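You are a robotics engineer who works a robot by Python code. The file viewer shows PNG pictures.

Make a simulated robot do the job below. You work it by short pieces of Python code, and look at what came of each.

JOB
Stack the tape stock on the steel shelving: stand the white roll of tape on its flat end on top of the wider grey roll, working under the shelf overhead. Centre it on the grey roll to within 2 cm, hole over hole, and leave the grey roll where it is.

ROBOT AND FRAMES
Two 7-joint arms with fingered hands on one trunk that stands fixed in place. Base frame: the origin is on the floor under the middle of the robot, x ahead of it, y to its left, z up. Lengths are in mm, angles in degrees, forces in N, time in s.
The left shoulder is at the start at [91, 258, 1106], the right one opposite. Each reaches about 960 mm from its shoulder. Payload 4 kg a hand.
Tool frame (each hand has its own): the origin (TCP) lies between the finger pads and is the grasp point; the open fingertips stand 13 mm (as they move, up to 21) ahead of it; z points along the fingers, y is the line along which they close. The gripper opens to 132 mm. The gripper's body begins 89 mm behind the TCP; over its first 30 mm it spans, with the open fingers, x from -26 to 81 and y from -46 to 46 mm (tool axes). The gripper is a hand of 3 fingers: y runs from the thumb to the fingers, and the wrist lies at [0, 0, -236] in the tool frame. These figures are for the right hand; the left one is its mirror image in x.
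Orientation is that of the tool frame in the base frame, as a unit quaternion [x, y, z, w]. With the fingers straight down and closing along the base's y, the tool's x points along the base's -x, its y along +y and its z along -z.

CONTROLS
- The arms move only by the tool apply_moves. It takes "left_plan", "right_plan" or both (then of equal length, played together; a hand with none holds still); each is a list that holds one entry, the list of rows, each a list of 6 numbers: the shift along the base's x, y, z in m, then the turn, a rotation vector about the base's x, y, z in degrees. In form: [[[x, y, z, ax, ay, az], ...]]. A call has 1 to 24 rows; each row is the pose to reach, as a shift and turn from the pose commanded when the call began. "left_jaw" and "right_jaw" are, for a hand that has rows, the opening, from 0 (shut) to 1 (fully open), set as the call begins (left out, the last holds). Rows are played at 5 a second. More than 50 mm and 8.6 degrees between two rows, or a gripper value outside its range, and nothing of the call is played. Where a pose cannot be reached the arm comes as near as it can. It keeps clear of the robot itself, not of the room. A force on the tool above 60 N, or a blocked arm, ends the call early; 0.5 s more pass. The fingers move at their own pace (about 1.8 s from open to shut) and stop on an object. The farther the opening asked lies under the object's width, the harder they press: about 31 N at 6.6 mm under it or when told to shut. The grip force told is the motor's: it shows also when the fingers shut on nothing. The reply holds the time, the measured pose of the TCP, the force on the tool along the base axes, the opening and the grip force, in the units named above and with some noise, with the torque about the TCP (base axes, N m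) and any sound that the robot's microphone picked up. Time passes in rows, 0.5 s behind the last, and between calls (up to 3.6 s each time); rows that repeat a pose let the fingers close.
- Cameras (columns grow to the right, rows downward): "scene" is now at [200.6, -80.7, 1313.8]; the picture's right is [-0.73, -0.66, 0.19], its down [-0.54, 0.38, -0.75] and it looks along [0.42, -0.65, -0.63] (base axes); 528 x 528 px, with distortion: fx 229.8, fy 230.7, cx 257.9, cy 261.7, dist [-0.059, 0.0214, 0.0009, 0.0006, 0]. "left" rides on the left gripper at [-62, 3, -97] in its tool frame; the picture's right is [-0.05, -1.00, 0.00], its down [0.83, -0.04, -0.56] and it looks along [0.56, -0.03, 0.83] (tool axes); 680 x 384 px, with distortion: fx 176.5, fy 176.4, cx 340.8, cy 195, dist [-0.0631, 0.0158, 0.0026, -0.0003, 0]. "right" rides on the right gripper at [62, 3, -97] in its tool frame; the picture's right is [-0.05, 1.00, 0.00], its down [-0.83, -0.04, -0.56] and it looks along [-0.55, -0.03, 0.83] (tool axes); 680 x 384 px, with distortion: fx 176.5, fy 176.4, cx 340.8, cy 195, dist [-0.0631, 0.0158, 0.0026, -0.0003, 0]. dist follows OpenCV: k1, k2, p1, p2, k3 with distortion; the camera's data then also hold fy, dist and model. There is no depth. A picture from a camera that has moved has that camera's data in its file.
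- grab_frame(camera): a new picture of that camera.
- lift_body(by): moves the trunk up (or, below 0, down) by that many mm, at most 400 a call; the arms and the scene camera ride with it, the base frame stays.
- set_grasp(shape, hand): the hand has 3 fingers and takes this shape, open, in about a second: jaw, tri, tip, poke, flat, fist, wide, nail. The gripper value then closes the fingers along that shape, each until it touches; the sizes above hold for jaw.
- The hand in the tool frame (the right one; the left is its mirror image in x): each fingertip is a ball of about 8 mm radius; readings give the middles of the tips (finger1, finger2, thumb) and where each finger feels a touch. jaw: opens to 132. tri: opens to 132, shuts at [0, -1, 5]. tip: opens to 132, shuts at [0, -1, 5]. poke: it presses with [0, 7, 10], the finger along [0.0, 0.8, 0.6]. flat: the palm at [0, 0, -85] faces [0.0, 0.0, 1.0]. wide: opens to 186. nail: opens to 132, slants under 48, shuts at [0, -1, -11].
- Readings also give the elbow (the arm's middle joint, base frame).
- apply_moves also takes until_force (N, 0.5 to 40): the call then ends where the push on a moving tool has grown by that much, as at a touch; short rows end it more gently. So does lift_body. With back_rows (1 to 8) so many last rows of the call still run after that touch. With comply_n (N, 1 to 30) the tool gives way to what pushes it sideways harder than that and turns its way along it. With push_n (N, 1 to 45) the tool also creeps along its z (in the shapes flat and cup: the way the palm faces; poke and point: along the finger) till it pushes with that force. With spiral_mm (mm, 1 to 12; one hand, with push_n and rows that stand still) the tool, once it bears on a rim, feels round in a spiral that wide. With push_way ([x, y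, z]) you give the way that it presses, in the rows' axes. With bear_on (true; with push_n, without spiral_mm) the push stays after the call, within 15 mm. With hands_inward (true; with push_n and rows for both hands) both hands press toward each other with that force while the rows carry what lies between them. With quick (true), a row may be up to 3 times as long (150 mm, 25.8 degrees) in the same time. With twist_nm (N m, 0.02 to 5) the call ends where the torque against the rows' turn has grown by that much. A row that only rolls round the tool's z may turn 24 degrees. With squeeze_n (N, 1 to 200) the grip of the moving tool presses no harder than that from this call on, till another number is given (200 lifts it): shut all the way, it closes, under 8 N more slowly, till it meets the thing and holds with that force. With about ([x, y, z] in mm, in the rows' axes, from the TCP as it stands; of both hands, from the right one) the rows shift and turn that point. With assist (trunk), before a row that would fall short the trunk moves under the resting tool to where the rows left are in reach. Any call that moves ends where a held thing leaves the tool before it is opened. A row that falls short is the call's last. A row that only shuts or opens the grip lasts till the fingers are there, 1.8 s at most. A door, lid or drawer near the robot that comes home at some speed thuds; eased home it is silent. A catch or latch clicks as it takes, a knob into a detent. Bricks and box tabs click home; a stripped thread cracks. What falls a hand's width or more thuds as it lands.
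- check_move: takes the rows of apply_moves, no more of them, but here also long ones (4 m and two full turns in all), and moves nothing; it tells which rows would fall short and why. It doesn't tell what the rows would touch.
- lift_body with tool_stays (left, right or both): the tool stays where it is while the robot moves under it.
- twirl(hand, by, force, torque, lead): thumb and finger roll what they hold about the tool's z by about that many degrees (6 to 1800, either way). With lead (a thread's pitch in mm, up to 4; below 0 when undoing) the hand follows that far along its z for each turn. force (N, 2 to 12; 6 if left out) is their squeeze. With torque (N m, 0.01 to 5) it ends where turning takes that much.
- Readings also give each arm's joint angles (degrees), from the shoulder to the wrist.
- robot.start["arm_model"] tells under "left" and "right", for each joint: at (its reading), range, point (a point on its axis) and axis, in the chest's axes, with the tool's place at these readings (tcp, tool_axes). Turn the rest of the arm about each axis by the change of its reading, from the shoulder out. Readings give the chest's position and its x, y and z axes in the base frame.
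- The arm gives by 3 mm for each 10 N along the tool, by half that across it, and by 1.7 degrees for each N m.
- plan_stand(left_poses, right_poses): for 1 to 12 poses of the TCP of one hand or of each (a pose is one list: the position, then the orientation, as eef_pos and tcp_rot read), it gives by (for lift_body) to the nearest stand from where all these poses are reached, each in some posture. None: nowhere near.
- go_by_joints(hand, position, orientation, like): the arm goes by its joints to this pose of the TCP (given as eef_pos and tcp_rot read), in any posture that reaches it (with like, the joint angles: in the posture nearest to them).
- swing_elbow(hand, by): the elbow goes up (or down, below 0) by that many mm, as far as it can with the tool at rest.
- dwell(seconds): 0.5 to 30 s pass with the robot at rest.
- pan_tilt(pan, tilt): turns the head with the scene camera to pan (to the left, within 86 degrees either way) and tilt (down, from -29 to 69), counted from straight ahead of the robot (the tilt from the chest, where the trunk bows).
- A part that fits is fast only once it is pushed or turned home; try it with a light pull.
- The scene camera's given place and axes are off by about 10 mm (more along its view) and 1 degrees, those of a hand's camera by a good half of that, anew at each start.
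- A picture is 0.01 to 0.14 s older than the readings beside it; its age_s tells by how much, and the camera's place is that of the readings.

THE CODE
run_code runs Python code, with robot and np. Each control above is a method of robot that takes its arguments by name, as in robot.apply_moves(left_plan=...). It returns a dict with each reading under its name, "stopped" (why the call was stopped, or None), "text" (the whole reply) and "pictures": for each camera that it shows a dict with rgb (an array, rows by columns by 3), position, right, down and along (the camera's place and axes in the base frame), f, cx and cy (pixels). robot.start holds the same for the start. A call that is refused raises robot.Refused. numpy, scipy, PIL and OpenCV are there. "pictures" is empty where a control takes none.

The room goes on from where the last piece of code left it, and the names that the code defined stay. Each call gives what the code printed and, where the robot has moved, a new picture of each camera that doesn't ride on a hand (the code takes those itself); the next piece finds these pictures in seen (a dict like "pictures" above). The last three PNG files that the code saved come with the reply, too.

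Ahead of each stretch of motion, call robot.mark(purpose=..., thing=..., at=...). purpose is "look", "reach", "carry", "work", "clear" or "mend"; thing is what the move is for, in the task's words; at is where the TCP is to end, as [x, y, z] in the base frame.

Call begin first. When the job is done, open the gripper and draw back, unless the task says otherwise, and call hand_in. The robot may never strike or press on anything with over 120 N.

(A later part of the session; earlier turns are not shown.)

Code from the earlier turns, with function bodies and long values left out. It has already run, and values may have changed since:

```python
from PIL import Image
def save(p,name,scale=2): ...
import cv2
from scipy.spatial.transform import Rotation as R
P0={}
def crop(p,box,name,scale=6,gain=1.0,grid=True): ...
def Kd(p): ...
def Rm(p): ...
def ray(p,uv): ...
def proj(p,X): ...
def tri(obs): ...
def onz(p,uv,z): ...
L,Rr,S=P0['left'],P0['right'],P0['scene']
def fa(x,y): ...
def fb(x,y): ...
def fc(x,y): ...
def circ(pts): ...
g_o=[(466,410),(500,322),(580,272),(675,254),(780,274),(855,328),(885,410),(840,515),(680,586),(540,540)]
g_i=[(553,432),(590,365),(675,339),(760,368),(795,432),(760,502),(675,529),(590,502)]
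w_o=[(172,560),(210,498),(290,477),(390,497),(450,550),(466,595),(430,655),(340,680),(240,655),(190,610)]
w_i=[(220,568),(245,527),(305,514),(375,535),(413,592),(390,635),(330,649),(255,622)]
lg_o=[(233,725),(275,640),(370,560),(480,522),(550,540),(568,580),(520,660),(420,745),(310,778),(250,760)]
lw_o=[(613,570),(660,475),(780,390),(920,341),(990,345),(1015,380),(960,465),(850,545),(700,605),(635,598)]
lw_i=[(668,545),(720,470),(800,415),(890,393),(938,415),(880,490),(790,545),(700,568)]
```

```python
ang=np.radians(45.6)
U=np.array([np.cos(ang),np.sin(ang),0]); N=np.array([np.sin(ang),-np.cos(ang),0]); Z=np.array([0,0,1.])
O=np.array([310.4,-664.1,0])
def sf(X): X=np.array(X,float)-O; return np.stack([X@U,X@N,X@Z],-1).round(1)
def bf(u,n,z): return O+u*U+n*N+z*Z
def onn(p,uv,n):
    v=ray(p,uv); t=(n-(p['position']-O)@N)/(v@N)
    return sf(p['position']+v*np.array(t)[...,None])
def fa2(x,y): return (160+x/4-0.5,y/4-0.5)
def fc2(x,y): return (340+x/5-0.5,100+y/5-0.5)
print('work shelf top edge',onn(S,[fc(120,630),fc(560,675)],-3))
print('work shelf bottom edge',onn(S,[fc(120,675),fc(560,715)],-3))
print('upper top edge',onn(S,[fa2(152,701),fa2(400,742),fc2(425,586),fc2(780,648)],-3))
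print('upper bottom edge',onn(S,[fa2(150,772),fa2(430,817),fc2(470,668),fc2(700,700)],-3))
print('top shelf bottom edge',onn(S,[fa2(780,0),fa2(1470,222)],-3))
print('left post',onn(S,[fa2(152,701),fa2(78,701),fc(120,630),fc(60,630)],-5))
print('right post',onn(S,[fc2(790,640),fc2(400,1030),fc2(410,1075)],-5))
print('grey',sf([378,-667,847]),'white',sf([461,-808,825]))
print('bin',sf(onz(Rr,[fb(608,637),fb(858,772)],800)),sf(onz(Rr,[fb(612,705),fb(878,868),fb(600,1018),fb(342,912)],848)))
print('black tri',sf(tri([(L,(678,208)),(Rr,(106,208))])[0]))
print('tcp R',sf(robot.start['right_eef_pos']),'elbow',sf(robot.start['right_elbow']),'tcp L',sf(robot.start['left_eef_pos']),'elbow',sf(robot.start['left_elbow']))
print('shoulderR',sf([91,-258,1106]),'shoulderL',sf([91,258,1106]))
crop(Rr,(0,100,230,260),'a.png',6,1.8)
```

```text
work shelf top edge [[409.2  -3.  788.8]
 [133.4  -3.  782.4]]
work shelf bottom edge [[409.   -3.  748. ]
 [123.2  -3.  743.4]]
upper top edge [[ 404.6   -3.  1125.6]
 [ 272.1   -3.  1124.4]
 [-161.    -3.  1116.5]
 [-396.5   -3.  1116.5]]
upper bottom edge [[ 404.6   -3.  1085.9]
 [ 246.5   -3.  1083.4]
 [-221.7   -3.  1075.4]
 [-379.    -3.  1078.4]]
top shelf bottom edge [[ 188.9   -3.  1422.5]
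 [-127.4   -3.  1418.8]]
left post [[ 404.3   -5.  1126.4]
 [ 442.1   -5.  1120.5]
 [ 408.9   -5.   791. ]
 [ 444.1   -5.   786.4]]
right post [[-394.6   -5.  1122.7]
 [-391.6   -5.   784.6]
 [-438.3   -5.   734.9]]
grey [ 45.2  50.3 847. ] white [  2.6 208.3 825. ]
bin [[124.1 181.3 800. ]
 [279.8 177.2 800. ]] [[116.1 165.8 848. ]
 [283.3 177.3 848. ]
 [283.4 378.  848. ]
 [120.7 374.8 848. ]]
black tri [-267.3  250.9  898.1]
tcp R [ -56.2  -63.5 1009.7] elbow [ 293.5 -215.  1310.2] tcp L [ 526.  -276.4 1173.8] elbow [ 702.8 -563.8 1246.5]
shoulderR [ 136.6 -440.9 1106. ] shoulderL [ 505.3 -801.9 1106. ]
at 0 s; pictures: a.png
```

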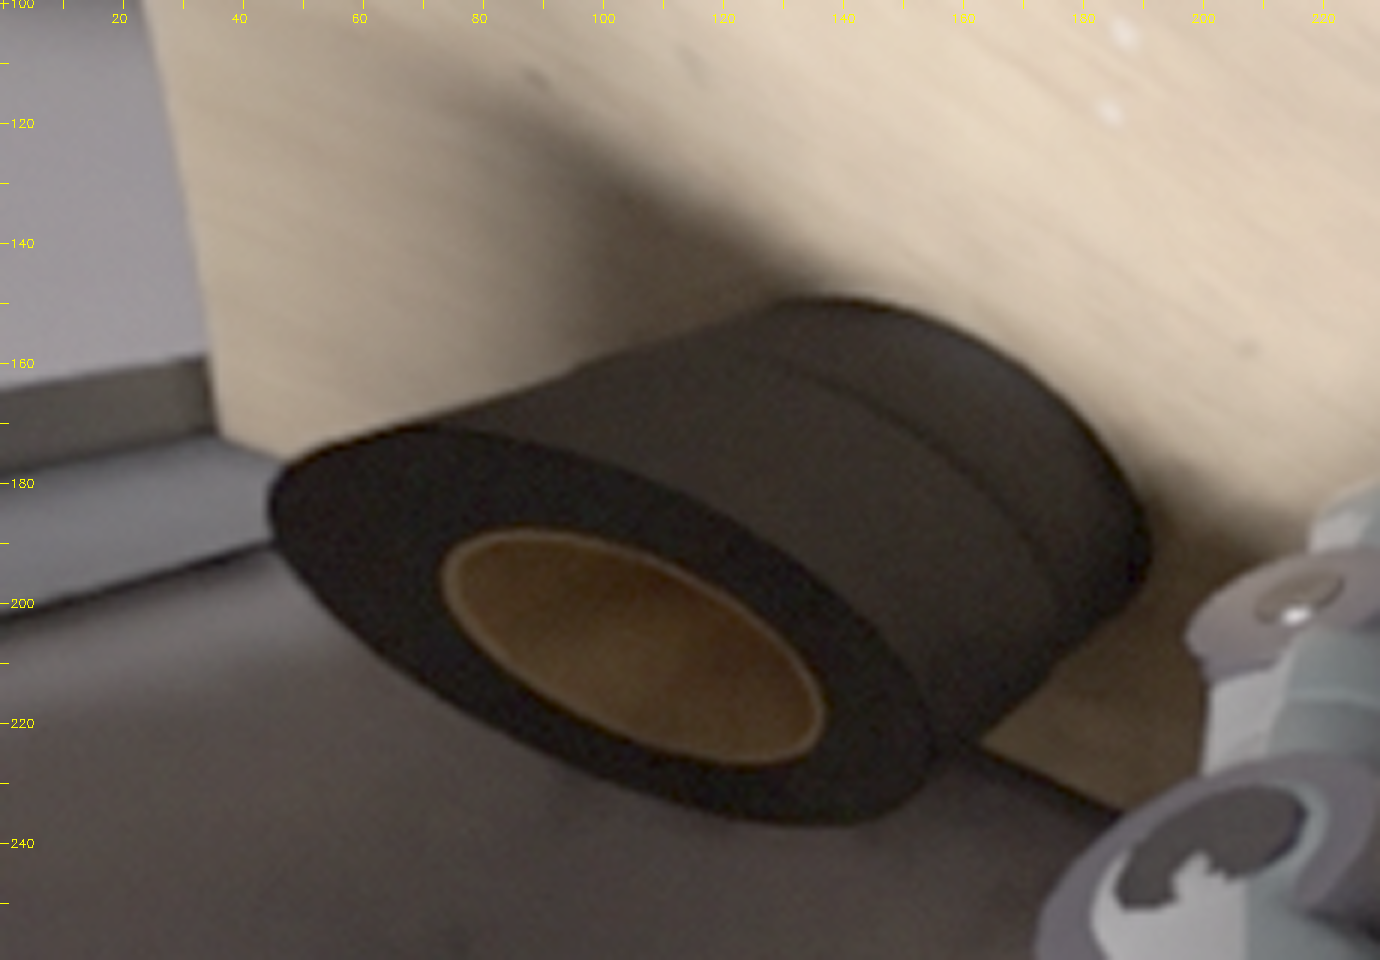

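```python
AM=robot.start['arm_model']
def chest(r): return np.array(r['chest position'],float),np.array(r['chest axes'],float).T
CH=chest(robot.start)
def fk(q,side='right',ch=None):
    ch=ch or CH
    m=AM[side]; Rt=np.eye(3); t=np.zeros(3); pts=[]; axs=[]
    for i in range(7):
        p=np.array(m['point'][i]); a=np.array(m['axis'][i]); a=a/np.linalg.norm(a)
        pts.append(Rt@p+t); axs.append(Rt@a)
        Ri=R.from_rotvec(a*np.radians(q[i]-m['at'][i])).as_matrix()
        t=Rt@(p-Ri@p)+t; Rt=Rt@Ri
    tcp=Rt@np.array(m['tcp'])+t; T=Rt@np.array(m['tool_axes']).T
    c,A=ch
    return A@tcp+c,A@T,np.array(pts)@A.T+c,np.array(axs)@A.T
q0=np.array(robot.start['right_joint angles'])
tcp,T,pts,axs=fk(q0)
print(tcp,T.round(3),pts.round(0),axs.round(2),sf(pts),sep='\n')
from scipy.optimize import least_squares
def toolR(pitch,yaw=0,top=True):
    # yaw: heading turned to the left of the shelf's inward normal
    h=np.cos(np.radians(yaw))*N+np.sin(np.radians(yaw))*U
    z=np.cos(np.radians(pitch))*h-np.sin(np.radians(pitch))*Z
    x=np.sin(np.radians(pitch))*h+np.cos(np.radians(pitch))*Z
    if not top: x=-x
    return np.stack([x,np.cross(z,x),z],1)
rng=np.array(AM['right']['range'])
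def ik(pos,Rt,qi,ez=None,ch=None,w=0.02):
    def f(q):
        p,T,pts,_=fk(q,ch=ch)
        e=[*(p-pos),*(R.from_matrix(T@Rt.T).as_rotvec()*300),*((q-qi)*w*0.1)]
        if ez is not None: e.append((pts[3][2]-ez)*0.1)
        return e
    s=least_squares(f,np.clip(qi,rng[:,0]+.1,rng[:,1]-.1),bounds=(rng[:,0],rng[:,1]))
    return s.x,np.linalg.norm(s.fun[:6])
np.set_printoptions(suppress=True,linewidth=160)
rs=np.random.RandomState(0)
for yaw in (0,20,-15):
  for ez in (900,980):
    sols=[]
    for k in range(12):
        qi=rs.uniform(rng[:,0],rng[:,1])
        q,e=ik(bf(3,208,819),toolR(52,yaw),qi,ez,w=0.001)
        if e<1 and not any(np.abs(q-s).max()<5 for s in sols):
            sols.append(q); _,_,pts,_=fk(q); print(yaw,ez,q.round(0),'elbow',sf(pts[3]),'wrist',sf(pts[5]))
```

```text
[ 221.2119806  -658.83001307 1013.73222785]
[[-1.     0.     0.004]
 [-0.     1.    -0.001]
 [-0.004 -0.001 -1.   ]]
[[  91. -185. 1106.]
 [  92. -258. 1106.]
 [ 174. -264. 1166.]
 [ 361. -307. 1310.]
 [ 312. -419. 1303.]
 [ 220. -659. 1250.]
 [ 221. -659. 1195.]]
[[-0.   -1.    0.  ]
 [ 0.59  0.   -0.81]
 [ 0.81 -0.05  0.59]
 [ 0.57 -0.2  -0.8 ]
 [-0.57 -0.79 -0.21]
 [ 0.81 -0.58  0.  ]
 [ 0.   -0.   -1.  ]]
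[[ 189.1 -491.6 1106.4]
 [ 136.7 -440.2 1106.5]
 [ 190.5 -377.7 1166.2]
 [ 290.8 -214.  1309.9]
 [ 175.8 -170.2 1302.8]
 [ -59.1  -68.3 1250.1]
 [ -58.9  -68.1 1195. ]]
0 900 [  -4.   48.   53.   88. -139.   73.  -82.] elbow [ -87.2 -286.7  900. ] wrist [   2.9   62.6 1005.3]
0 900 [ 170.  130. -141.  102.   37.  -71.  121.] elbow [-100.8 -293.5  910.6] wrist [   2.9   62.3 1005.1]
0 900 [ 63.  10.  68.  91. -23. -83.  55.] elbow [ 256.2 -196.5  900. ] wrist [   3.    62.5 1005.2]
0 900 [ 170.  129. -128.   88. -135.   70.  -78.] elbow [-106.9 -287.3  923.3] wrist [   2.8   62.3 1005.1]
0 900 [  65.    8.   86.   99.  159.   83. -145.] elbow [ 260.1 -198.4  900. ] wrist [   2.9   62.5 1005.2]
0 980 [ -25.   60.   54.   87. -125.   62.  -71.] elbow [-138.6 -283.6  980. ] wrist [   2.9   62.6 1005.3]
0 980 [  83.    6.   97.  101.  147.   75. -160.] elbow [ 304.1 -171.4  980. ] wrist [   2.9   62.5 1005.2]
0 980 [-29.  60.  44. 103.  44. -61. 132.] elbow [-142.7 -290.9  980. ] wrist [   2.9   62.5 1005.2]
0 980 [ 151.  120. -136.  103.   44.  -61.  132.] elbow [-142.6 -290.9  980. ] wrist [   2.9   62.5 1005.2]
20 900 [ 62.  17.  69.  88. -10. -94.  38.] elbow [ 215.4 -180.4  900. ] wrist [ -46.7   71.3 1005.2]
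20 900 [  -3.   47.   56.   81. -125.   72. -110.] elbow [ -86.9 -286.1  900. ] wrist [ -46.9   71.4 1005.3]
20 900 [ 170.  131. -134.   99.   52.  -69.   93.] elbow [-102.1 -296.3  910.1] wrist [ -46.8   71.1 1005.1]
20 900 [ 170.  129. -125.   80. -119.   68. -108.] elbow [-107.4 -289.1  922.4] wrist [ -46.9   71.1 1005.1]
20 900 [ -7.  47.  46.  98.  51. -71.  91.] elbow [ -92.5 -294.7  900. ] wrist [ -46.8   71.2 1005.2]
20 980 [ 149.  122. -130.  100.   62.  -57.  101.] elbow [-146.6 -298.7  980. ] wrist [ -46.8   71.2 1005.2]
20 980 [-31.  58.  50. 100.  62. -57. 101.] elbow [-146.7 -298.7  980. ] wrist [ -46.8   71.2 1005.2]
20 980 [ -27.   59.   55.   79. -106.   57. -103.] elbow [-141.9 -289.5  980. ] wrist [ -46.8   71.4 1005.3]
20 980 [ 153.  121. -125.   79. -106.   57. -103.] elbow [-141.9 -289.5  980. ] wrist [ -46.8   71.4 1005.3]
20 980 [ 80.  15.  81.  85. -29. -88.  22.] elbow [ 258.5 -147.8  980. ] wrist [ -46.7   71.3 1005.2]
-15 900 [  66.    5.   83.  102.  151.   75. -129.] elbow [ 280.8 -210.1  900. ] wrist [  40.5   67.5 1005.2]
-15 900 [ 170.  126. -147.  102.   29.  -75.  142.] elbow [-103.3 -278.   926.5] wrist [  40.4   67.  1005. ]
-15 900 [ 170.  125. -132.   90. -143.   74.  -57.] elbow [-108.8 -272.1  939.9] wrist [  40.3   66.9 1005. ]
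-15 980 [ 160.  118. -131.   89. -137.   69.  -51.] elbow [-128.4 -266.9  980. ] wrist [  40.6   67.5 1005.3]
-15 980 [ 81.   3.  81.  88. -48. -66.  59.] elbow [ 320.  -181.9  980. ] wrist [  40.7   67.5 1005.2]
-15 980 [ 156.  118. -143.  103.   36.  -69.  151.] elbow [-132.2 -272.9  980. ] wrist [  40.6   67.4 1005.2]
-15 980 [-24.  62.  37. 103.  36. -69. 151.] elbow [-132.2 -272.8  980. ] wrist [  40.6   67.4 1005.2]
-15 980 [  83.    2.   95.  103.  141.   66. -143.] elbow [ 325.9 -186.2  980. ] wrist [  40.5   67.4 1005.2]
at 0 s; pictures: none, as the robot has not moved
```

```python
def overlay(p,name,items,box=None,scale=3,gain=1.3):
    h,w=p['rgb'].shape[:2]; box=box or (0,0,w,h)
    x0,y0,x1,y1=box
    a=p['rgb'][y0:y1,x0:x1].astype(float); a=np.clip(255*(a/255)**(1/gain),0,255).astype(np.uint8)
    a=cv2.resize(a,None,fx=scale,fy=scale,interpolation=cv2.INTER_CUBIC)
    for X,col in items:
        uv=proj(p,X)
        for u,v in uv:
            if np.isfinite(u) and abs(u)<3000 and abs(v)<3000:
                cv2.circle(a,(int((u-x0+.5)*scale),int((v-y0+.5)*scale)),1,col,-1)
    Image.fromarray(a).save(name)
def ring(c,ax,r,n=60):
    ax=np.array(ax,float);ax/=np.linalg.norm(ax); a=np.cross(ax,[0.3,0.5,0.81]);a/=np.linalg.norm(a);b=np.cross(ax,a)
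    t=np.linspace(0,2*np.pi,n,endpoint=False)[:,None]; return np.array(c)+r*(np.cos(t)*a+np.sin(t)*b)
def seg(a,b,n=30): return np.linspace(np.array(a,float),np.array(b,float),n)
tcp,T,pts,axs=fk(q0)
d=np.array(robot.start['right_eef_pos'])-tcp
w=pts[5]+d
items=[(ring(w,w-S['position'],40),(255,0,0)),(ring(w,w-S['position'],60),(255,128,0)),(seg(w-60*axs[5],w+60*axs[5],13),(0,255,0)),(seg(pts[4],w),(0,255,255)),(ring(pts[3],pts[3]-S['position'],70),(255,0,0)),(seg(w,tcp+d),(255,0,255)),
 (ring(tcp+d-150*T[:,2],T[:,2],30),(255,255,0)),(ring(Rr['position'],Rr['position']-S['position'],19),(0,255,0))]
overlay(S,'a.png',items,(220,20,528,300),4)
overlay(L,'b.png',items,(480,200,680,384),6,1.8)
```

```text
at 0 s; pictures: a.png, b.png
```

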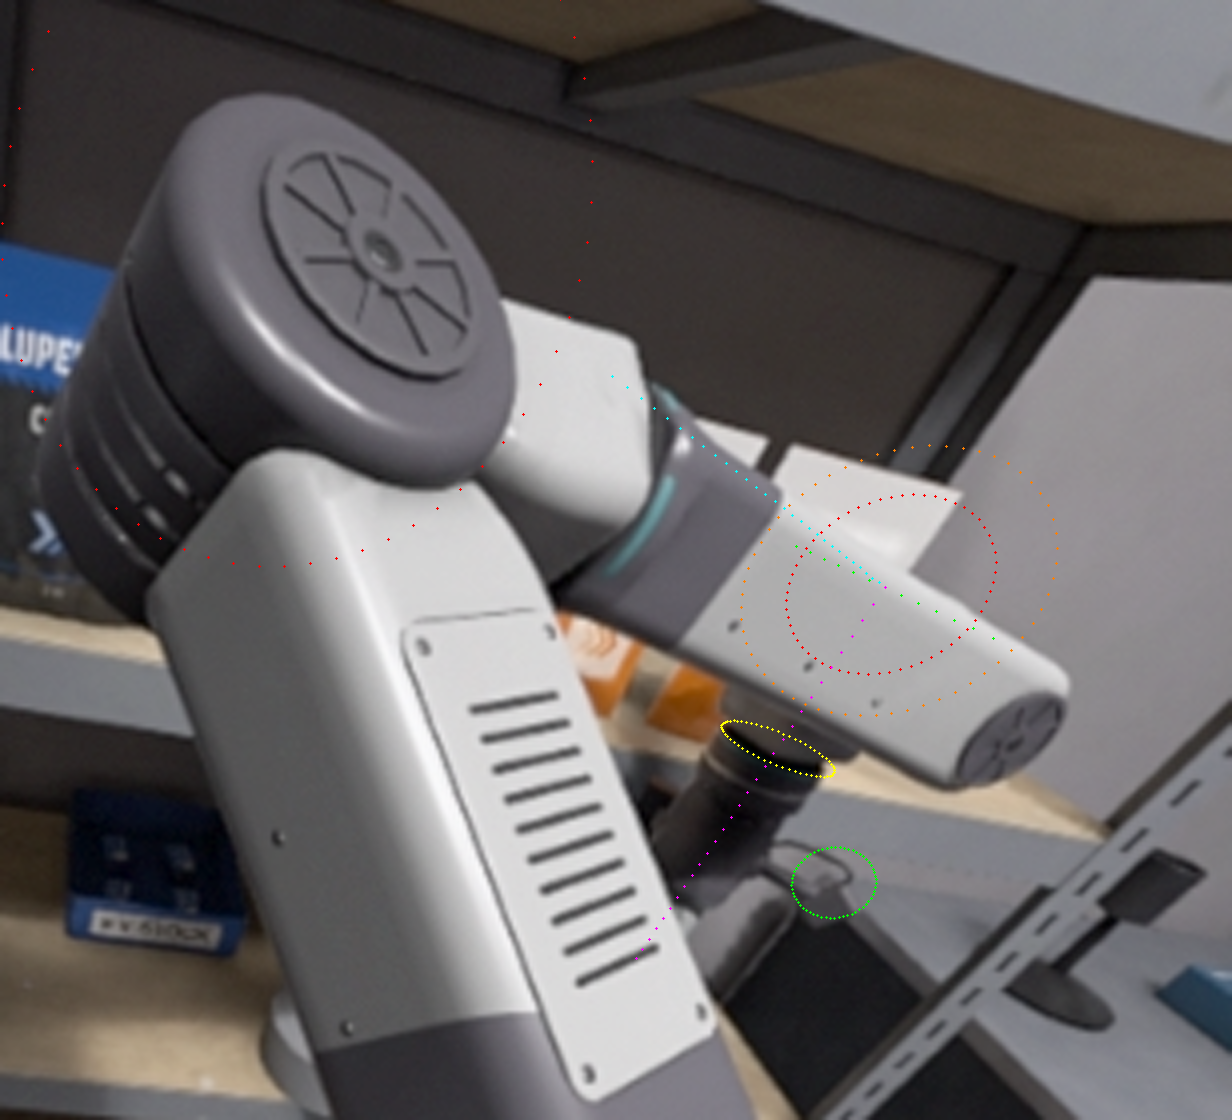

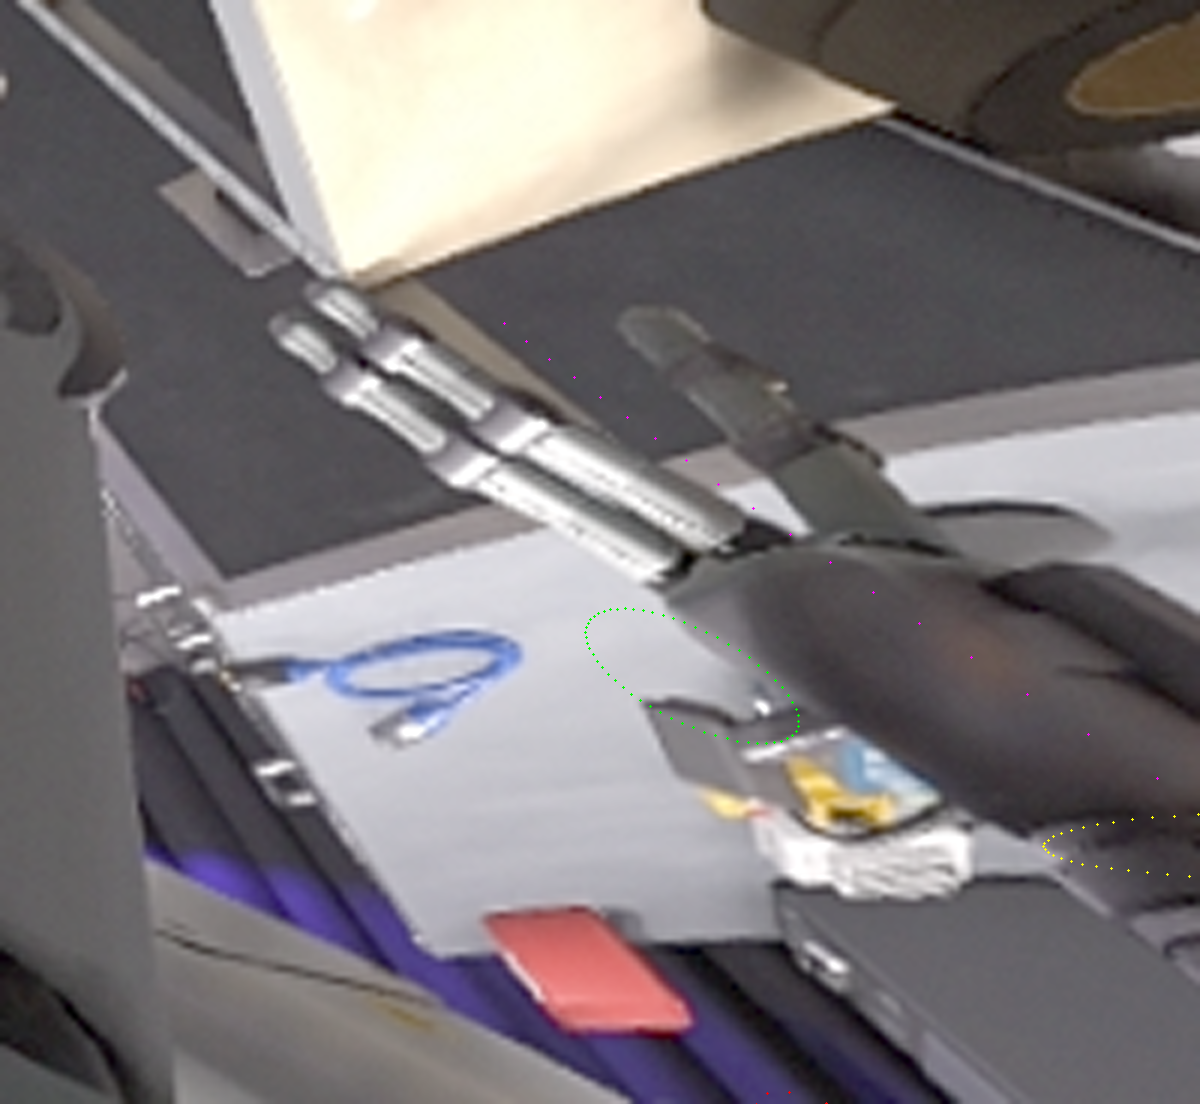

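```python
def adj(p,x):
    q=dict(p); Rr_=R.from_rotvec(np.radians(x[3:6])).as_matrix()
    q['position']=p['position']+x[:3]
    for k in ('right','down','along'): q[k]=Rr_@p[k]
    return q
crop(S,(80,140,160,240),'a.png',8,1.4)
def armpts(q,ch=None):
    tcp,T,pts,axs=fk(q,ch=ch); w=pts[5]; a6=axs[5]
    out={}
    def cap(a,b,r,n=8): return np.c_[seg(a,b,n),np.full(n,r)]
    out['upper']=cap(pts[2],pts[3],55)
    out['elbow']=cap(pts[3]-40*axs[3],pts[3]+40*axs[3],60,3)
    out['fore']=cap(pts[4],w-65*a6,44,12)
    out['wrist']=np.r_[cap(w-70*a6,w+5*a6,42,5),cap(w,w+100*T[:,2],38,5)]
    H=np.r_[cap([0,-18,-115],[0,18,-115],32,3),cap([60,-22,-105],[60,22,-105],26,3)]
    F=np.r_[cap([12,28,-89],[12,74,5],10),cap([-12,28,-89],[-12,74,5],10),cap([0,-28,-89],[0,-75,4],10)]
    for k,A in (('hand',H),('fing',F)): out[k]=np.c_[A[:,:3]@T.T+tcp,A[:,3]]
    return out
def boxd(P,lo,hi):
    d=np.maximum(np.maximum(np.array(lo)-P,P-np.array(hi)),0); return np.linalg.norm(d,axis=1)
def cyld(P,c,r,z0,z1):
    dr=np.maximum(np.linalg.norm(P[:,:2]-c,axis=1)-r,0); dz=np.maximum(np.maximum(z0-P[:,2],P[:,2]-z1),0); return np.hypot(dr,dz)
LIP=1080
def obst(P):
    return {'upper':boxd(P,[-440,-6,LIP],[445,400,LIP+48]),'top':boxd(P,[-440,-6,1420],[445,400,1470]),'shelf':boxd(P,[-440,-6,755],[445,400,800]),
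     'postL':boxd(P,[400,-8,0],[445,35,1900]),'grey':cyld(P,[45,50],67,800,848),'bin':boxd(P,[116,168,800],[285,380,850]),'black':cyld(P,[-267,251],75,800,900),'bags':boxd(P,[-400,20,1125],[400,400,1330])}
def clear(q,ch=None,skip=()):
    res={}
    for k,A in armpts(q,ch).items():
        for o,dd in obst(sf(A[:,:3])).items():
            v=(dd-A[:,3]).min()
            if (k,o) in skip: continue
            if o not in res or v<res[o][0]: res[o]=(round(float(v)),k)
    return {o:v for o,v in res.items() if v[0]<70}
print('start',clear(q0))
for name,qi in (('A',[83,6,97,101,147,75,-160]),('B',[81,3,81,88,-48,-66,59]),('C',[-4,48,53,88,-139,73,-82]),('D',[-7,47,46,98,51,-71,91])):
  for yaw in (-25,-12,0):
    for ez in (920,1000,1060):
        q,e=ik(bf(3,208,819),toolR(52,yaw),np.array(qi,float),ez,w=0.001)
        _,_,pts,axs=fk(q)
        print(name,yaw,ez,round(e,1),q.round(0),'fe',sf(pts[5]-65*axs[5]),clear(q,skip=[('fing','shelf')]))
```

```text
start {'upper': (17, 'hand'), 'bags': (41, 'wrist')}
A -25 920 0.0 [  70.    2.   84.  102.  141.   69. -120.] fe [ 24.3  29.1 985.2] {'upper': (31, 'wrist'), 'grey': (34, 'hand'), 'bin': (36, 'fing')}
A -25 1000 0.0 [  87.   -0.   96.  103.  133.   58. -132.] fe [ 35.2  24.6 978.4] {'upper': (31, 'wrist'), 'grey': (34, 'hand'), 'bin': (36, 'fing')}
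A -25 1060 0.0 [  98.    1.  105.  104.  129.   49. -140.] fe [ 43.4  22.8 974.4] {'upper': (30, 'wrist'), 'grey': (34, 'hand'), 'bin': (36, 'fing')}
A -12 920 0.0 [  70.    4.   87.  102.  150.   74. -136.] fe [ -3.   20.1 976.2] {'upper': (30, 'wrist'), 'grey': (35, 'hand'), 'bin': (30, 'fing')}
A -12 1000 0.0 [  87.    3.   98.  103.  141.   65. -149.] fe [  9.8  15.7 970.8] {'upper': (30, 'wrist'), 'grey': (35, 'hand'), 'bin': (30, 'fing')}
A -12 1060 0.0 [  98.    4.  106.  104.  136.   57. -158.] fe [ 19.   14.2 968.1] {'upper': (30, 'wrist'), 'grey': (35, 'hand'), 'bin': (30, 'fing')}
A 0 920 0.0 [  70.    7.   89.  100.  155.   81. -149.] fe [-30.2  18.4 970.8] {'upper': (30, 'wrist'), 'grey': (34, 'hand'), 'bin': (28, 'fing')}
A 0 1000 0.0 [  87.    6.  100.  102.  145.   73. -163.] fe [-16.6  13.6 967. ] {'upper': (30, 'wrist'), 'grey': (34, 'hand'), 'bin': (28, 'fing')}
A 0 1060 0.0 [  98.    7.  107.  103.  139.   66. -171.] fe [ -7.2  11.9 965.7] {'upper': (30, 'wrist'), 'grey': (34, 'hand'), 'bin': (28, 'fing')}
B -25 920 0.0 [ 69.   3.  69.  87. -46. -70.  81.] fe [ 119.5  110.3 1011.2] {'upper': (25, 'fore'), 'grey': (34, 'hand'), 'bin': (36, 'fing')}
B -25 1000 0.0 [ 85.   1.  84.  86. -59. -58.  71.] fe [ 113.3  117.1 1018.1] {'upper': (18, 'fore'), 'grey': (34, 'hand'), 'bin': (36, 'fing'), 'bags': (63, 'fore')}
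B -25 1060 0.0 [ 97.   2.  95.  85. -68. -49.  66.] fe [ 109.2  120.3 1021.8] {'upper': (-2, 'fore'), 'grey': (34, 'hand'), 'bin': (36, 'fing'), 'bags': (46, 'fore')}
B -12 920 0.0 [ 69.   5.  70.  90. -36. -74.  64.] fe [  86.    99.5 1022.5] {'upper': (14, 'fore'), 'grey': (35, 'hand'), 'bin': (30, 'fing'), 'bags': (58, 'fore')}
B -12 1000 0.0 [ 85.   4.  84.  88. -49. -65.  53.] fe [  77.3  106.9 1029.5] {'upper': (6, 'fore'), 'grey': (35, 'hand'), 'bin': (30, 'fing'), 'bags': (52, 'wrist')}
B -12 1060 0.0 [ 97.   5.  94.  87. -57. -57.  45.] fe [  71.1  110.5 1033.3] {'upper': (-8, 'fore'), 'grey': (35, 'hand'), 'bin': (30, 'fing'), 'bags': (39, 'fore')}
B 0 920 0.0 [ 68.   9.  71.  90. -28. -81.  51.] fe [  53.5   94.8 1030.4] {'upper': (6, 'wrist'), 'grey': (34, 'hand'), 'bin': (28, 'fing'), 'bags': (51, 'wrist')}
B 0 1000 0.0 [ 85.   7.  84.  88. -41. -73.  38.] fe [  43.2  102.8 1036.7] {'upper': (-1, 'wrist'), 'grey': (34, 'hand'), 'bin': (28, 'fing'), 'bags': (44, 'wrist')}
B 0 1060 0.0 [ 96.   9.  93.  87. -50. -65.  31.] fe [  36.1  106.6 1039.7] {'upper': (-12, 'fore'), 'grey': (34, 'hand'), 'bin': (28, 'fing'), 'bags': (35, 'fore')}
C -25 920 0.0 [  -1.   53.   43.   90. -154.   82.  -49.] fe [   5.7   85.7 1031.4] {'upper': (5, 'wrist'), 'grey': (34, 'hand'), 'bin': (36, 'fing'), 'bags': (50, 'wrist')}
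C -25 1000 0.0 [ -20.   67.   45.   88. -139.   74.  -36.] fe [  12.1   97.3 1037.5] {'upper': (-2, 'fore'), 'grey': (34, 'hand'), 'bin': (36, 'fing'), 'bags': (43, 'wrist')}
C -25 1060 0.0 [ -45.   75.   58.   87. -130.   67.  -29.] fe [  17.2  103.7 1040.4] {'upper': (-9, 'fore'), 'grey': (34, 'hand'), 'bin': (36, 'fing'), 'bags': (37, 'fore')}
C -12 920 0.0 [  -6.   52.   49.   90. -145.   75.  -64.] fe [ -28.5   76.  1023.1] {'upper': (13, 'fore'), 'grey': (35, 'hand'), 'bin': (30, 'fing'), 'bags': (58, 'fore')}
C -12 1000 0.0 [ -28.   64.   52.   88. -132.   65.  -52.] fe [ -23.3   86.2 1030.1] {'upper': (6, 'fore'), 'grey': (35, 'hand'), 'bin': (30, 'fing'), 'bags': (51, 'fore')}
C -12 1060 0.0 [ -51.   71.   64.   87. -124.   57.  -45.] fe [ -19.    92.  1033.8] {'upper': (-4, 'fore'), 'grey': (35, 'hand'), 'bin': (30, 'fing'), 'bags': (42, 'fore')}
C 0 920 0.0 [  -9.   51.   52.   88. -135.   70.  -79.] fe [ -60.9   72.3 1012.9] {'upper': (23, 'fore'), 'grey': (34, 'hand'), 'bin': (28, 'fing'), 'bags': (68, 'fore')}
C 0 1000 0.0 [ -32.   62.   56.   86. -122.   59.  -69.] fe [ -57.6   81.3 1019.9] {'upper': (16, 'fore'), 'grey': (34, 'hand'), 'bin': (28, 'fing'), 'bags': (61, 'fore')}
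C 0 1060 0.0 [ -55.   69.   66.   85. -114.   50.  -63.] fe [ -54.8   86.1 1023.6] {'upper': (4, 'fore'), 'grey': (34, 'hand'), 'bin': (28, 'fing'), 'bags': (51, 'fore')}
D -25 920 0.0 [ -4.  54.  28. 100.  24. -82. 151.] fe [111.9  48.7 970.2] {'upper': (30, 'wrist'), 'grey': (34, 'hand'), 'bin': (36, 'fing')}
D -25 1000 0.0 [-25.  67.  34. 101.  35. -74. 164.] fe [101.2  38.8 966.7] {'upper': (30, 'wrist'), 'grey': (34, 'hand'), 'bin': (36, 'fing')}
D -25 1060 0.1 [-48.  74.  48. 102.  41. -67. 172.] fe [ 94.   34.  965.7] {'upper': (30, 'wrist'), 'grey': (34, 'hand'), 'bin': (36, 'fing')}
D -12 920 0.0 [ -9.  53.  34. 102.  30. -75. 137.] fe [ 84.2  38.  975.8] {'upper': (31, 'wrist'), 'grey': (35, 'hand'), 'bin': (30, 'fing')}
D -12 1000 0.0 [-32.  64.  42. 103.  39. -65. 150.] fe [ 74.1  28.9 970.5] {'upper': (30, 'wrist'), 'grey': (35, 'hand'), 'bin': (30, 'fing')}
D -12 1060 0.0 [-56.  71.  56. 104.  44. -58. 159.] fe [ 66.2  23.9 967.9] {'upper': (30, 'wrist'), 'grey': (35, 'hand'), 'bin': (30, 'fing')}
D 0 920 0.0 [-13.  51.  40. 102.  38. -70. 122.] fe [ 57.8  35.  983.7] {'upper': (31, 'wrist'), 'grey': (34, 'hand'), 'bin': (28, 'fing')}
D 0 1000 0.0 [-36.  62.  47. 103.  46. -59. 135.] fe [ 49.2  26.5 977.1] {'upper': (31, 'wrist'), 'grey': (34, 'hand'), 'bin': (28, 'fing')}
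D 0 1060 0.0 [-58.  68.  59. 104.  50. -50. 143.] fe [ 42.2  21.6 973.3] {'upper': (30, 'wrist'), 'grey': (34, 'hand'), 'bin': (28, 'fing')}
at 0 s; pictures: a.png
```

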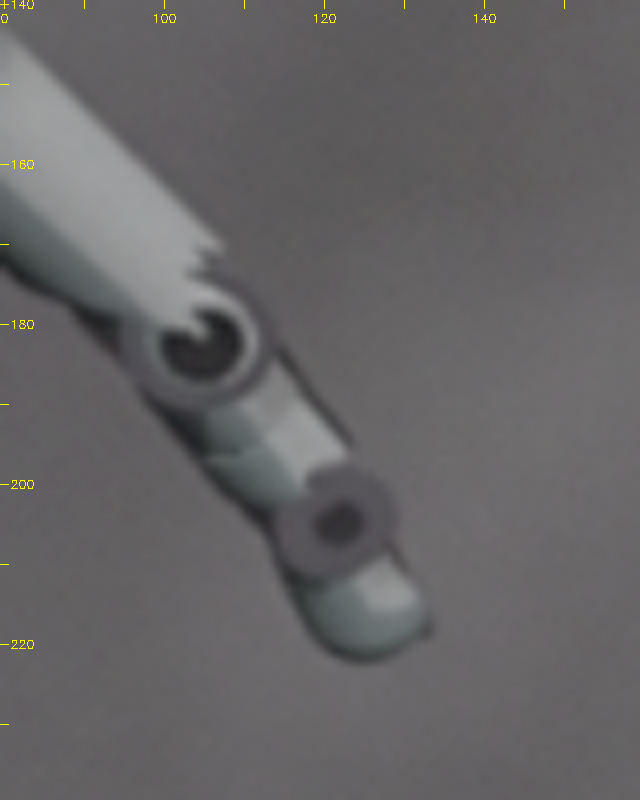

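```python
thumbL=np.array(robot.start['left_eef_pos'])+R.from_quat(robot.start['left_tcp_rot']).apply(robot.start['left_fingertips'][2])
print(thumbL,proj(S,thumbL))
rtips=np.array(robot.start['right_eef_pos'])+R.from_quat(robot.start['right_tcp_rot']).apply(robot.start['right_fingertips'])
ltips=np.array(robot.start['left_eef_pos'])+R.from_quat(robot.start['left_tcp_rot']).apply(robot.start['left_fingertips'])
print('R tips in L',proj(L,rtips),'R tips in R',proj(Rr,rtips),'L tips in L',proj(L,ltips))
def fb2(x,y): return (480+x/6-.5,200+y/6-.5)
tracks=[ # (obs, shelf-level?)
 ({'L':fa(398,655),'R':fb(674,433)},0),({'L':fa(803,478),'R':fb(317,581)},0),
 ({'L':fa(160,497),'R':fb(968,456),'S':fc(508,654)},1),({'L':fa(578,645),'R':fb(237,368)},1),({'L':fa(362,848),'R':(260,139)},1),
 ({'L':fa(322,30),'R':fb(1018,732),'S':fc(285,530)},1),({'L':fa(606,315),'R':fb(608,637),'S':fc(541,493)},1),
 ({'L':fa(630,290),'R':fb(650,672),'S':fc(521,482)},0),({'L':(380+1017/5-.5,300/5-.5),'R':fb(845,790),'S':fc(366,467)},0)]
known=[('S',thumbL,(125.3,214.5)),('L',rtips[2],fb2(648,330)),('L',rtips[0],fb2(293,333)),('L',rtips[1],fb2(328,300)),
       ('R',rtips[2],(233.2,193.5)),('R',rtips[0],(466,164)),('L',ltips[2],(448,200)),('L',ltips[0],(233,176))]
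C0={'L':L,'R':Rr,'S':S}
X0=[tri([(C0[k],uv) for k,uv in o.items()])[0] for o,_ in tracks]
def res(x):
    cams={k:adj(C0[k],x[6*i:6*i+6]) for i,k in enumerate('LRS')}
    e=[]
    for i,k in enumerate('LRS'):
        s=(1 if k=='S' else .6); dp=x[6*i:6*i+3]@Rm(C0[k])
        e+=list(dp/(np.array([7,7,14])*s))+list(x[6*i+3:6*i+6]/(.7*s))
    zs=x[18]; X=x[19:].reshape(-1,3)
    for (o,lv),Xi in zip(tracks,X):
        for k,uv in o.items(): e+=list((proj(cams[k],Xi)[0]-uv)/.7)
        if lv: e.append((Xi[2]-zs)/1.)
    for k,Xi,uv in known: e+=list((proj(cams[k],Xi)[0]-uv)/1.5)
    return e
s=least_squares(res,np.r_[np.zeros(18),800,np.ravel(X0)],loss='soft_l1')
print(s.x[:18].reshape(3,6).round(2),s.x[18],s.cost); print(s.x[19:].reshape(-1,3).round(1))
print(np.round(s.fun[-16:],1))
cal={k:s.x[6*i:6*i+6] for i,k in enumerate('LRS')}
S2,R2,L2=adj(S,cal['S']),adj(Rr,cal['R']),adj(L,cal['L'])
print('front edge',sf(onz(R2,[(128,0),fb(445,0),fb(670,180),fb(880,345),fb(1200,595)],s.x[18])),sf(onz(S2,[fc(120,630),fc(560,675)],s.x[18])))
print('upper bottom edge',onn(S2,[fa2(150,772),fa2(430,817),fc2(470,668),fc2(700,700)],-3))
print('upper top edge',onn(S2,[fa2(152,701),fa2(400,742),fc2(425,586),fc2(780,648)],-3))
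```

```text
[ 480.93959952 -170.6002396  1169.2997604 ] [[115.02592291 197.30754052]]
R tips in L [[530.61027367 254.04703698]
 [536.89999062 247.77460046]
 [590.84655801 253.57371306]] R tips in R [[453.60702045 165.67453572]
 [444.20604165 195.54120532]
 [236.19826211 191.56320402]] L tips in L [[228.38831647 165.13021888]
 [238.37832584 197.78752745]
 [450.06010614 193.03782443]]
[[ 7.41  1.06 -0.22  0.05  0.3   0.03]
 [ 3.12 -2.29 -7.   -0.09 -0.34 -0.37]
 [-4.27 10.67 27.73 -0.17  0.03 -0.2 ]] 797.3543196473545 13.358930733209508
[[ 382.4 -671.3  842.1]
 [ 467.  -814.6  820.3]
 [ 435.4 -560.8  797. ]
 [ 377.5 -826.7  797.4]
 [ 245.8 -805.6  797.3]
 [ 611.1 -519.6  797.3]
 [ 525.  -707.   797.8]
 [ 534.4 -689.1  812.7]
 [ 620.4 -603.   813.3]]
[-0.2 -0.3  0.7  0.2  0.4  0.2  0.7 -0.2  0.3 -0.6 -0.1 -0.  -0.1  0.7  0.1 -0.9]
front edge [[-350.4    1.5  797.4]
 [ -87.2    4.1  797.4]
 [  -0.3    4.9  797.4]
 [  97.     4.4  797.4]
 [ 296.2    1.9  797.4]] [[413.4   6.  797.4]
 [129.6  -0.6 797.4]]
upper bottom edge [[ 408.3   -3.  1109.6]
 [ 246.8   -3.  1107.2]
 [-233.4   -3.  1099.4]
 [-395.5   -3.  1102.6]]
upper top edge [[ 408.4   -3.  1150.1]
 [ 273.1   -3.  1149. ]
 [-171.    -3.  1141.4]
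 [-413.5   -3.  1141.7]]
at 0 s; pictures: none, as the robot has not moved
```

```python
def obst(P):
    return {'upper':boxd(P,[-440,-6,1088],[445,400,1152]),'top':boxd(P,[-440,-6,1430],[445,400,1490]),'shelf':boxd(P,[-440,-6,755],[445,400,800]),
     'postL':boxd(P,[400,-8,0],[445,35,1900]),'grey':cyld(P,[45,53],68,800,848),'bin':boxd(P,[116,172,800],[285,380,850]),'black':cyld(P,[-267,251],75,800,900),'bags':boxd(P,[-400,20,1125],[400,400,1350])}
def sim(qa,qb,n=21,verbose=True):
    worst={}
    for t in np.linspace(0,1,n):
        q=qa+(qb-qa)*t; c=clear(q); p,T,pts,_=fk(q)
        if verbose: print(round(t,2),sf(p),'wrist',sf(pts[5]),'elb',pts[3].round(0),c)
        for k,v in c.items():
            if k not in worst or v[0]<worst[k][0]: worst[k]=(v[0],v[1],round(t,2))
    return worst
for pos,pit,yaw,ez in [((0,30,930),30,-20,980),((0,60,915),32,-20,980),((10,0,940),25,-20,980),((0,60,900),38,-20,960),((0,90,890),38,-20,960)]:
    q,e=ik(bf(*pos),toolR(pit,yaw),np.array([83,1,93,103,138,63,-135.]),ez,w=0.001)
    print(pos,pit,q.round(0),round(e,1),sim(q0,q,verbose=False))
q,e=ik(bf(0,60,915),toolR(32,-20),np.array([83,1,93,103,138,63,-135.]),980,w=0.001)
sim(q0,q)
```

```text
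(0, 30, 930) 30 [  85.  -21.   99.  144.  164.   66. -157.] 20.2 {'upper': (-32, 'hand', np.float64(0.25)), 'bags': (2, 'hand', np.float64(0.25)), 'grey': (52, 'fing', np.float64(0.65))}
(0, 60, 915) 32 [  84.  -20.  100.  139.  164.   64. -156.] 10.8 {'upper': (-38, 'wrist', np.float64(0.4)), 'bags': (-3, 'hand', np.float64(0.25)), 'grey': (45, 'fing', np.float64(0.7))}
(10, 0, 940) 25 [  75.  -23.   92.  144.  164.   65. -147.] 56.0 {'upper': (-32, 'hand', np.float64(0.25)), 'bags': (-1, 'hand', np.float64(0.3)), 'grey': (64, 'fing', np.float64(0.7))}
(0, 60, 900) 38 [  79.  -18.   97.  138.  161.   70. -151.] 0.0 {'upper': (-37, 'wrist', np.float64(0.4)), 'bags': (-1, 'wrist', np.float64(0.4)), 'grey': (36, 'fing', np.float64(0.75))}
(0, 90, 890) 38 [  79.  -15.   96.  133.  160.   67. -149.] 0.0 {'upper': (-38, 'wrist', np.float64(0.35)), 'bags': (-13, 'wrist', np.float64(0.4)), 'grey': (30, 'fing', np.float64(1.0)), 'shelf': (68, 'fing', np.float64(0.95))}
0.0 [ -58.6  -67.4 1013.7] wrist [ -59.1  -68.3 1250.1] elb [ 361. -307. 1310.] {'upper': (17, 'hand'), 'bags': (41, 'wrist')}
0.05 [ -51.8  -48.9 1008.9] wrist [ -47.4  -62.3 1244.8] elb [ 372. -300. 1297.] {'upper': (4, 'hand'), 'bags': (30, 'hand')}
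0.1 [ -45.1  -31.4 1004. ] wrist [ -36.   -57.1 1238.7] elb [ 381. -294. 1283.] {'upper': (-9, 'hand'), 'bags': (17, 'hand')}
0.15 [-38.7 -15.  998.8] wrist [ -25.   -52.8 1231.7] elb [ 390. -287. 1268.] {'upper': (-20, 'hand'), 'bags': (7, 'hand')}
0.2 [-32.5   0.1 993.5] wrist [ -14.4  -49.3 1223.9] elb [ 399. -280. 1253.] {'upper': (-30, 'hand'), 'bags': (0, 'hand')}
0.25 [-26.6  14.  988. ] wrist [  -4.3  -46.8 1215.3] elb [ 406. -274. 1237.] {'upper': (-32, 'hand'), 'bags': (-3, 'hand')}
0.3 [-21.2  26.6 982.4] wrist [   5.3  -45.1 1206. ] elb [ 412. -267. 1222.] {'upper': (-32, 'hand'), 'bags': (-2, 'hand')}
0.35 [-16.1  37.9 976.8] wrist [  14.3  -44.4 1196.2] elb [ 418. -261. 1205.] {'upper': (-34, 'wrist'), 'bags': (-1, 'wrist')}
0.4 [-11.5  47.9 971.1] wrist [  22.6  -44.7 1185.8] elb [ 422. -254. 1189.] {'upper': (-38, 'wrist'), 'bags': (-2, 'wrist')}
0.45 [ -7.3  56.5 965.4] wrist [  30.4  -46.  1175. ] elb [ 426. -247. 1172.] {'upper': (-36, 'wrist'), 'bags': (-1, 'wrist')}
0.5 [ -3.7  63.7 959.7] wrist [  37.5  -48.2 1163.7] elb [ 429. -241. 1155.] {'upper': (-31, 'wrist'), 'grey': (63, 'fing'), 'bags': (4, 'wrist')}
0.55 [ -0.7  69.5 954.2] wrist [  43.9  -51.4 1152.2] elb [ 430. -234. 1138.] {'upper': (-31, 'wrist'), 'grey': (57, 'fing'), 'bags': (10, 'wrist')}
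0.6 [  1.8  74.  948.8] wrist [  49.7  -55.5 1140.6] elb [ 431. -227. 1121.] {'upper': (-26, 'wrist'), 'grey': (51, 'fing'), 'bags': (16, 'wrist')}
0.65 [  3.7  77.1 943.6] wrist [  54.7  -60.7 1128.8] elb [ 430. -221. 1104.] {'upper': (-17, 'wrist'), 'grey': (48, 'fing'), 'bags': (24, 'wrist')}
0.7 [  5.   78.8 938.8] wrist [  59.   -66.7 1116.9] elb [ 429. -214. 1087.] {'upper': (-7, 'wrist'), 'grey': (45, 'fing'), 'bags': (34, 'wrist')}
0.75 [  5.8  79.2 934.3] wrist [  62.7  -73.7 1105.2] elb [ 427. -207. 1070.] {'upper': (2, 'wrist'), 'grey': (45, 'fing'), 'bags': (45, 'wrist')}
0.8 [  5.9  78.3 930.2] wrist [  65.7  -81.6 1093.6] elb [ 423. -201. 1053.] {'upper': (13, 'wrist'), 'grey': (46, 'fing'), 'bags': (50, 'hand')}
0.85 [  5.5  76.1 926.6] wrist [  68.   -90.4 1082.2] elb [ 419. -194. 1037.] {'upper': (18, 'hand'), 'grey': (48, 'fing'), 'bags': (55, 'hand')}
0.9 [  4.6  72.7 923.6] wrist [  69.7 -100.  1071.2] elb [ 414. -188. 1021.] {'upper': (24, 'hand'), 'grey': (53, 'fing'), 'bags': (61, 'hand')}
0.95 [  3.2  68.1 921.1] wrist [  70.8 -110.4 1060.5] elb [ 408. -181. 1005.] {'upper': (29, 'hand'), 'grey': (58, 'fing'), 'bags': (66, 'hand')}
1.0 [  1.3  62.3 919.4] wrist [  71.3 -121.5 1050.4] elb [ 401. -174.  990.] {'upper': (34, 'hand'), 'grey': (59, 'fing')}
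at 0 s; pictures: none, as the robot has not moved
```

```python
from scipy.interpolate import PchipInterpolator
from scipy.spatial.transform import Slerp
def toolR3(pitch,yaw,roll):
    return toolR(pitch,yaw)@R.from_euler('z',roll,degrees=True).as_matrix()
Rs=R.from_quat(robot.start['right_tcp_rot']).as_matrix()
YAW=-20
roll0=R.from_matrix(toolR(90,YAW).T@Rs).as_rotvec(degrees=True); print(roll0)
w0=sf(np.array(robot.start['right_eef_pos'])-236*Rs[:,2]); print(w0)
keys=np.array([ # t, wrist u,n,z, pitch, roll
 [0,*w0,90,roll0[2]],
 [4,-52,-100,1195,84,roll0[2]*0.85],
 [9,-25,-108,1120,63,roll0[2]*0.48],
 [14,20,-90,1060,44,roll0[2]*0.13],
 [18,52,-50,1032,40,0]])
f=PchipInterpolator(keys[:,0],keys[:,1:])
def pose_from(k):
    Rt=toolR3(k[3],YAW,k[4]); return bf(*k[:3])+236*Rt[:,2],Rt
path=[pose_from(f(t)) for t in range(1,19)]
def rows_for(path,p0,R0):
    rows=[];pp,Rp=p0,R0;mx=[0,0]
    for p,Rt in path:
        rows.append([*((p-p0)/1000),*R.from_matrix(Rt@R0.T).as_rotvec(degrees=True)])
        mx=[max(mx[0],np.linalg.norm(p-pp)),max(mx[1],np.degrees(R.from_matrix(Rt@Rp.T).magnitude()))];pp,Rp=p,Rt
    print('max step',np.round(mx,1))
    return [[float(v) for v in r] for r in rows]
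def follow(path,q,ezs=None,ch=None,skip=()):
    for i,(p,Rt) in enumerate(path):
        q,e=ik(p,Rt,q,None if ezs is None else ezs[i],ch=ch,w=0.3)
        _,_,pts,_=fk(q,ch=ch)
        print(i+1,sf(p),q.round(0),round(e,1),'elb',pts[3].round(0),clear(q,ch,skip))
    return q
rows=rows_for(path,np.array(robot.start['right_eef_pos']),Rs)
qe=follow(path,q0)
r=robot.check_move(right_plan=[rows]); print(r['text'])
```

```text
[ -0.11559996   0.07279718 115.59995536]
[ -55.9  -63.2 1245.7]
max step [19.1 10.6]
1 [-56.6 -72.8 997.8] [140.   2.  80. 126.  56.  75. -40.] 0.0 elb [ 361. -303. 1310.] {'upper': (23, 'hand'), 'bags': (49, 'wrist')}
2 [-57.7 -78.5 985.5] [141.   2.  82. 128.  58.  72. -45.] 0.0 elb [ 359. -301. 1314.] {'upper': (30, 'hand'), 'bags': (59, 'hand')}
3 [-59. -80. 973.] [142.   2.  83. 131.  60.  68. -52.] 0.0 elb [ 355. -300. 1318.] {'upper': (34, 'hand'), 'bags': (67, 'hand')}
4 [-60.4 -76.8 960.3] [144.   2.  86. 132.  63.  64. -59.] 0.0 elb [ 351. -301. 1323.] {'upper': (35, 'hand')}
5 [-61.8 -68.2 947.4] [145.   2.  89. 134.  68.  59. -68.] 0.0 elb [ 347. -303. 1328.] {'upper': (35, 'hand')}
6 [-62.8 -54.8 935.2] [147.   3.  92. 136.  74.  53. -79.] 0.0 elb [ 341. -305. 1334.] {'upper': (35, 'hand')}
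7 [-63.2 -38.8 924.7] [148.   3.  97. 137.  83.  48. -94.] 0.0 elb [ 338. -308. 1337.] {'upper': (37, 'hand')}
8 [-62.9 -22.4 916.3] [ 147.    3.  101.  138.   95.   45. -110.] 0.0 elb [ 343. -309. 1331.] {'upper': (38, 'hand')}
9 [-61.6  -7.3 909.7] [ 144.    3.  104.  139.  107.   45. -124.] 0.0 elb [ 357. -307. 1316.] {'upper': (37, 'hand')}
10 [-59.3   8.2 904.9] [ 139.    2.  107.  138.  117.   47. -136.] 0.0 elb [ 374. -302. 1292.] {'upper': (38, 'hand')}
11 [-55.6  25.5 902.1] [ 133.    1.  110.  138.  128.   50. -147.] 0.0 elb [ 393. -293. 1262.] {'upper': (39, 'hand'), 'shelf': (61, 'fing'), 'grey': (68, 'fing')}
12 [-50.7  42.7 900.5] [ 127.   -1.  111.  137.  136.   52. -156.] 0.0 elb [ 408. -283. 1230.] {'upper': (40, 'wrist'), 'shelf': (57, 'fing'), 'grey': (63, 'fing')}
13 [-44.7  57.8 899. ] [ 122.   -3.  113.  135.  143.   54. -163.] 0.0 elb [ 419. -272. 1200.] {'upper': (41, 'wrist'), 'shelf': (59, 'fing'), 'grey': (57, 'fing')}
14 [-38.1  69.5 896.1] [ 118.   -4.  113.  134.  148.   54. -167.] 0.0 elb [ 425. -262. 1177.] {'upper': (42, 'wrist'), 'shelf': (60, 'fing'), 'grey': (49, 'fing')}
15 [-31.2  80.4 892.1] [ 115.   -6.  114.  133.  151.   54. -170.] 0.0 elb [ 429. -254. 1158.] {'upper': (39, 'wrist'), 'shelf': (60, 'fing'), 'grey': (41, 'fing')}
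16 [-24.3  93.1 888.5] [ 112.   -7.  113.  131.  153.   54. -172.] 0.0 elb [ 431. -247. 1137.] {'upper': (34, 'wrist'), 'shelf': (60, 'fing'), 'grey': (34, 'fing')}
17 [-17.2 106.6 884.7] [ 108.   -8.  112.  129.  155.   53. -172.] 0.0 elb [ 432. -240. 1116.] {'upper': (29, 'wrist'), 'shelf': (60, 'fing'), 'grey': (30, 'fing')}
18 [ -9.8 119.9 880.3] [ 106.   -9.  112.  127.  155.   52. -172.] 0.0 elb [ 432. -237. 1105.] {'upper': (24, 'wrist'), 'shelf': (58, 'fing'), 'grey': (31, 'fing'), 'bin': (57, 'fing'), 'bags': (69, 'wrist')}
every row is in reach
right fingertips at the last pose, as now bent (base frame): [[326.0, -797.0, 889.0], [320.0, -783.0, 870.0], [457.0, -725.0, 880.0]]
at 0 s; pictures: scene
```

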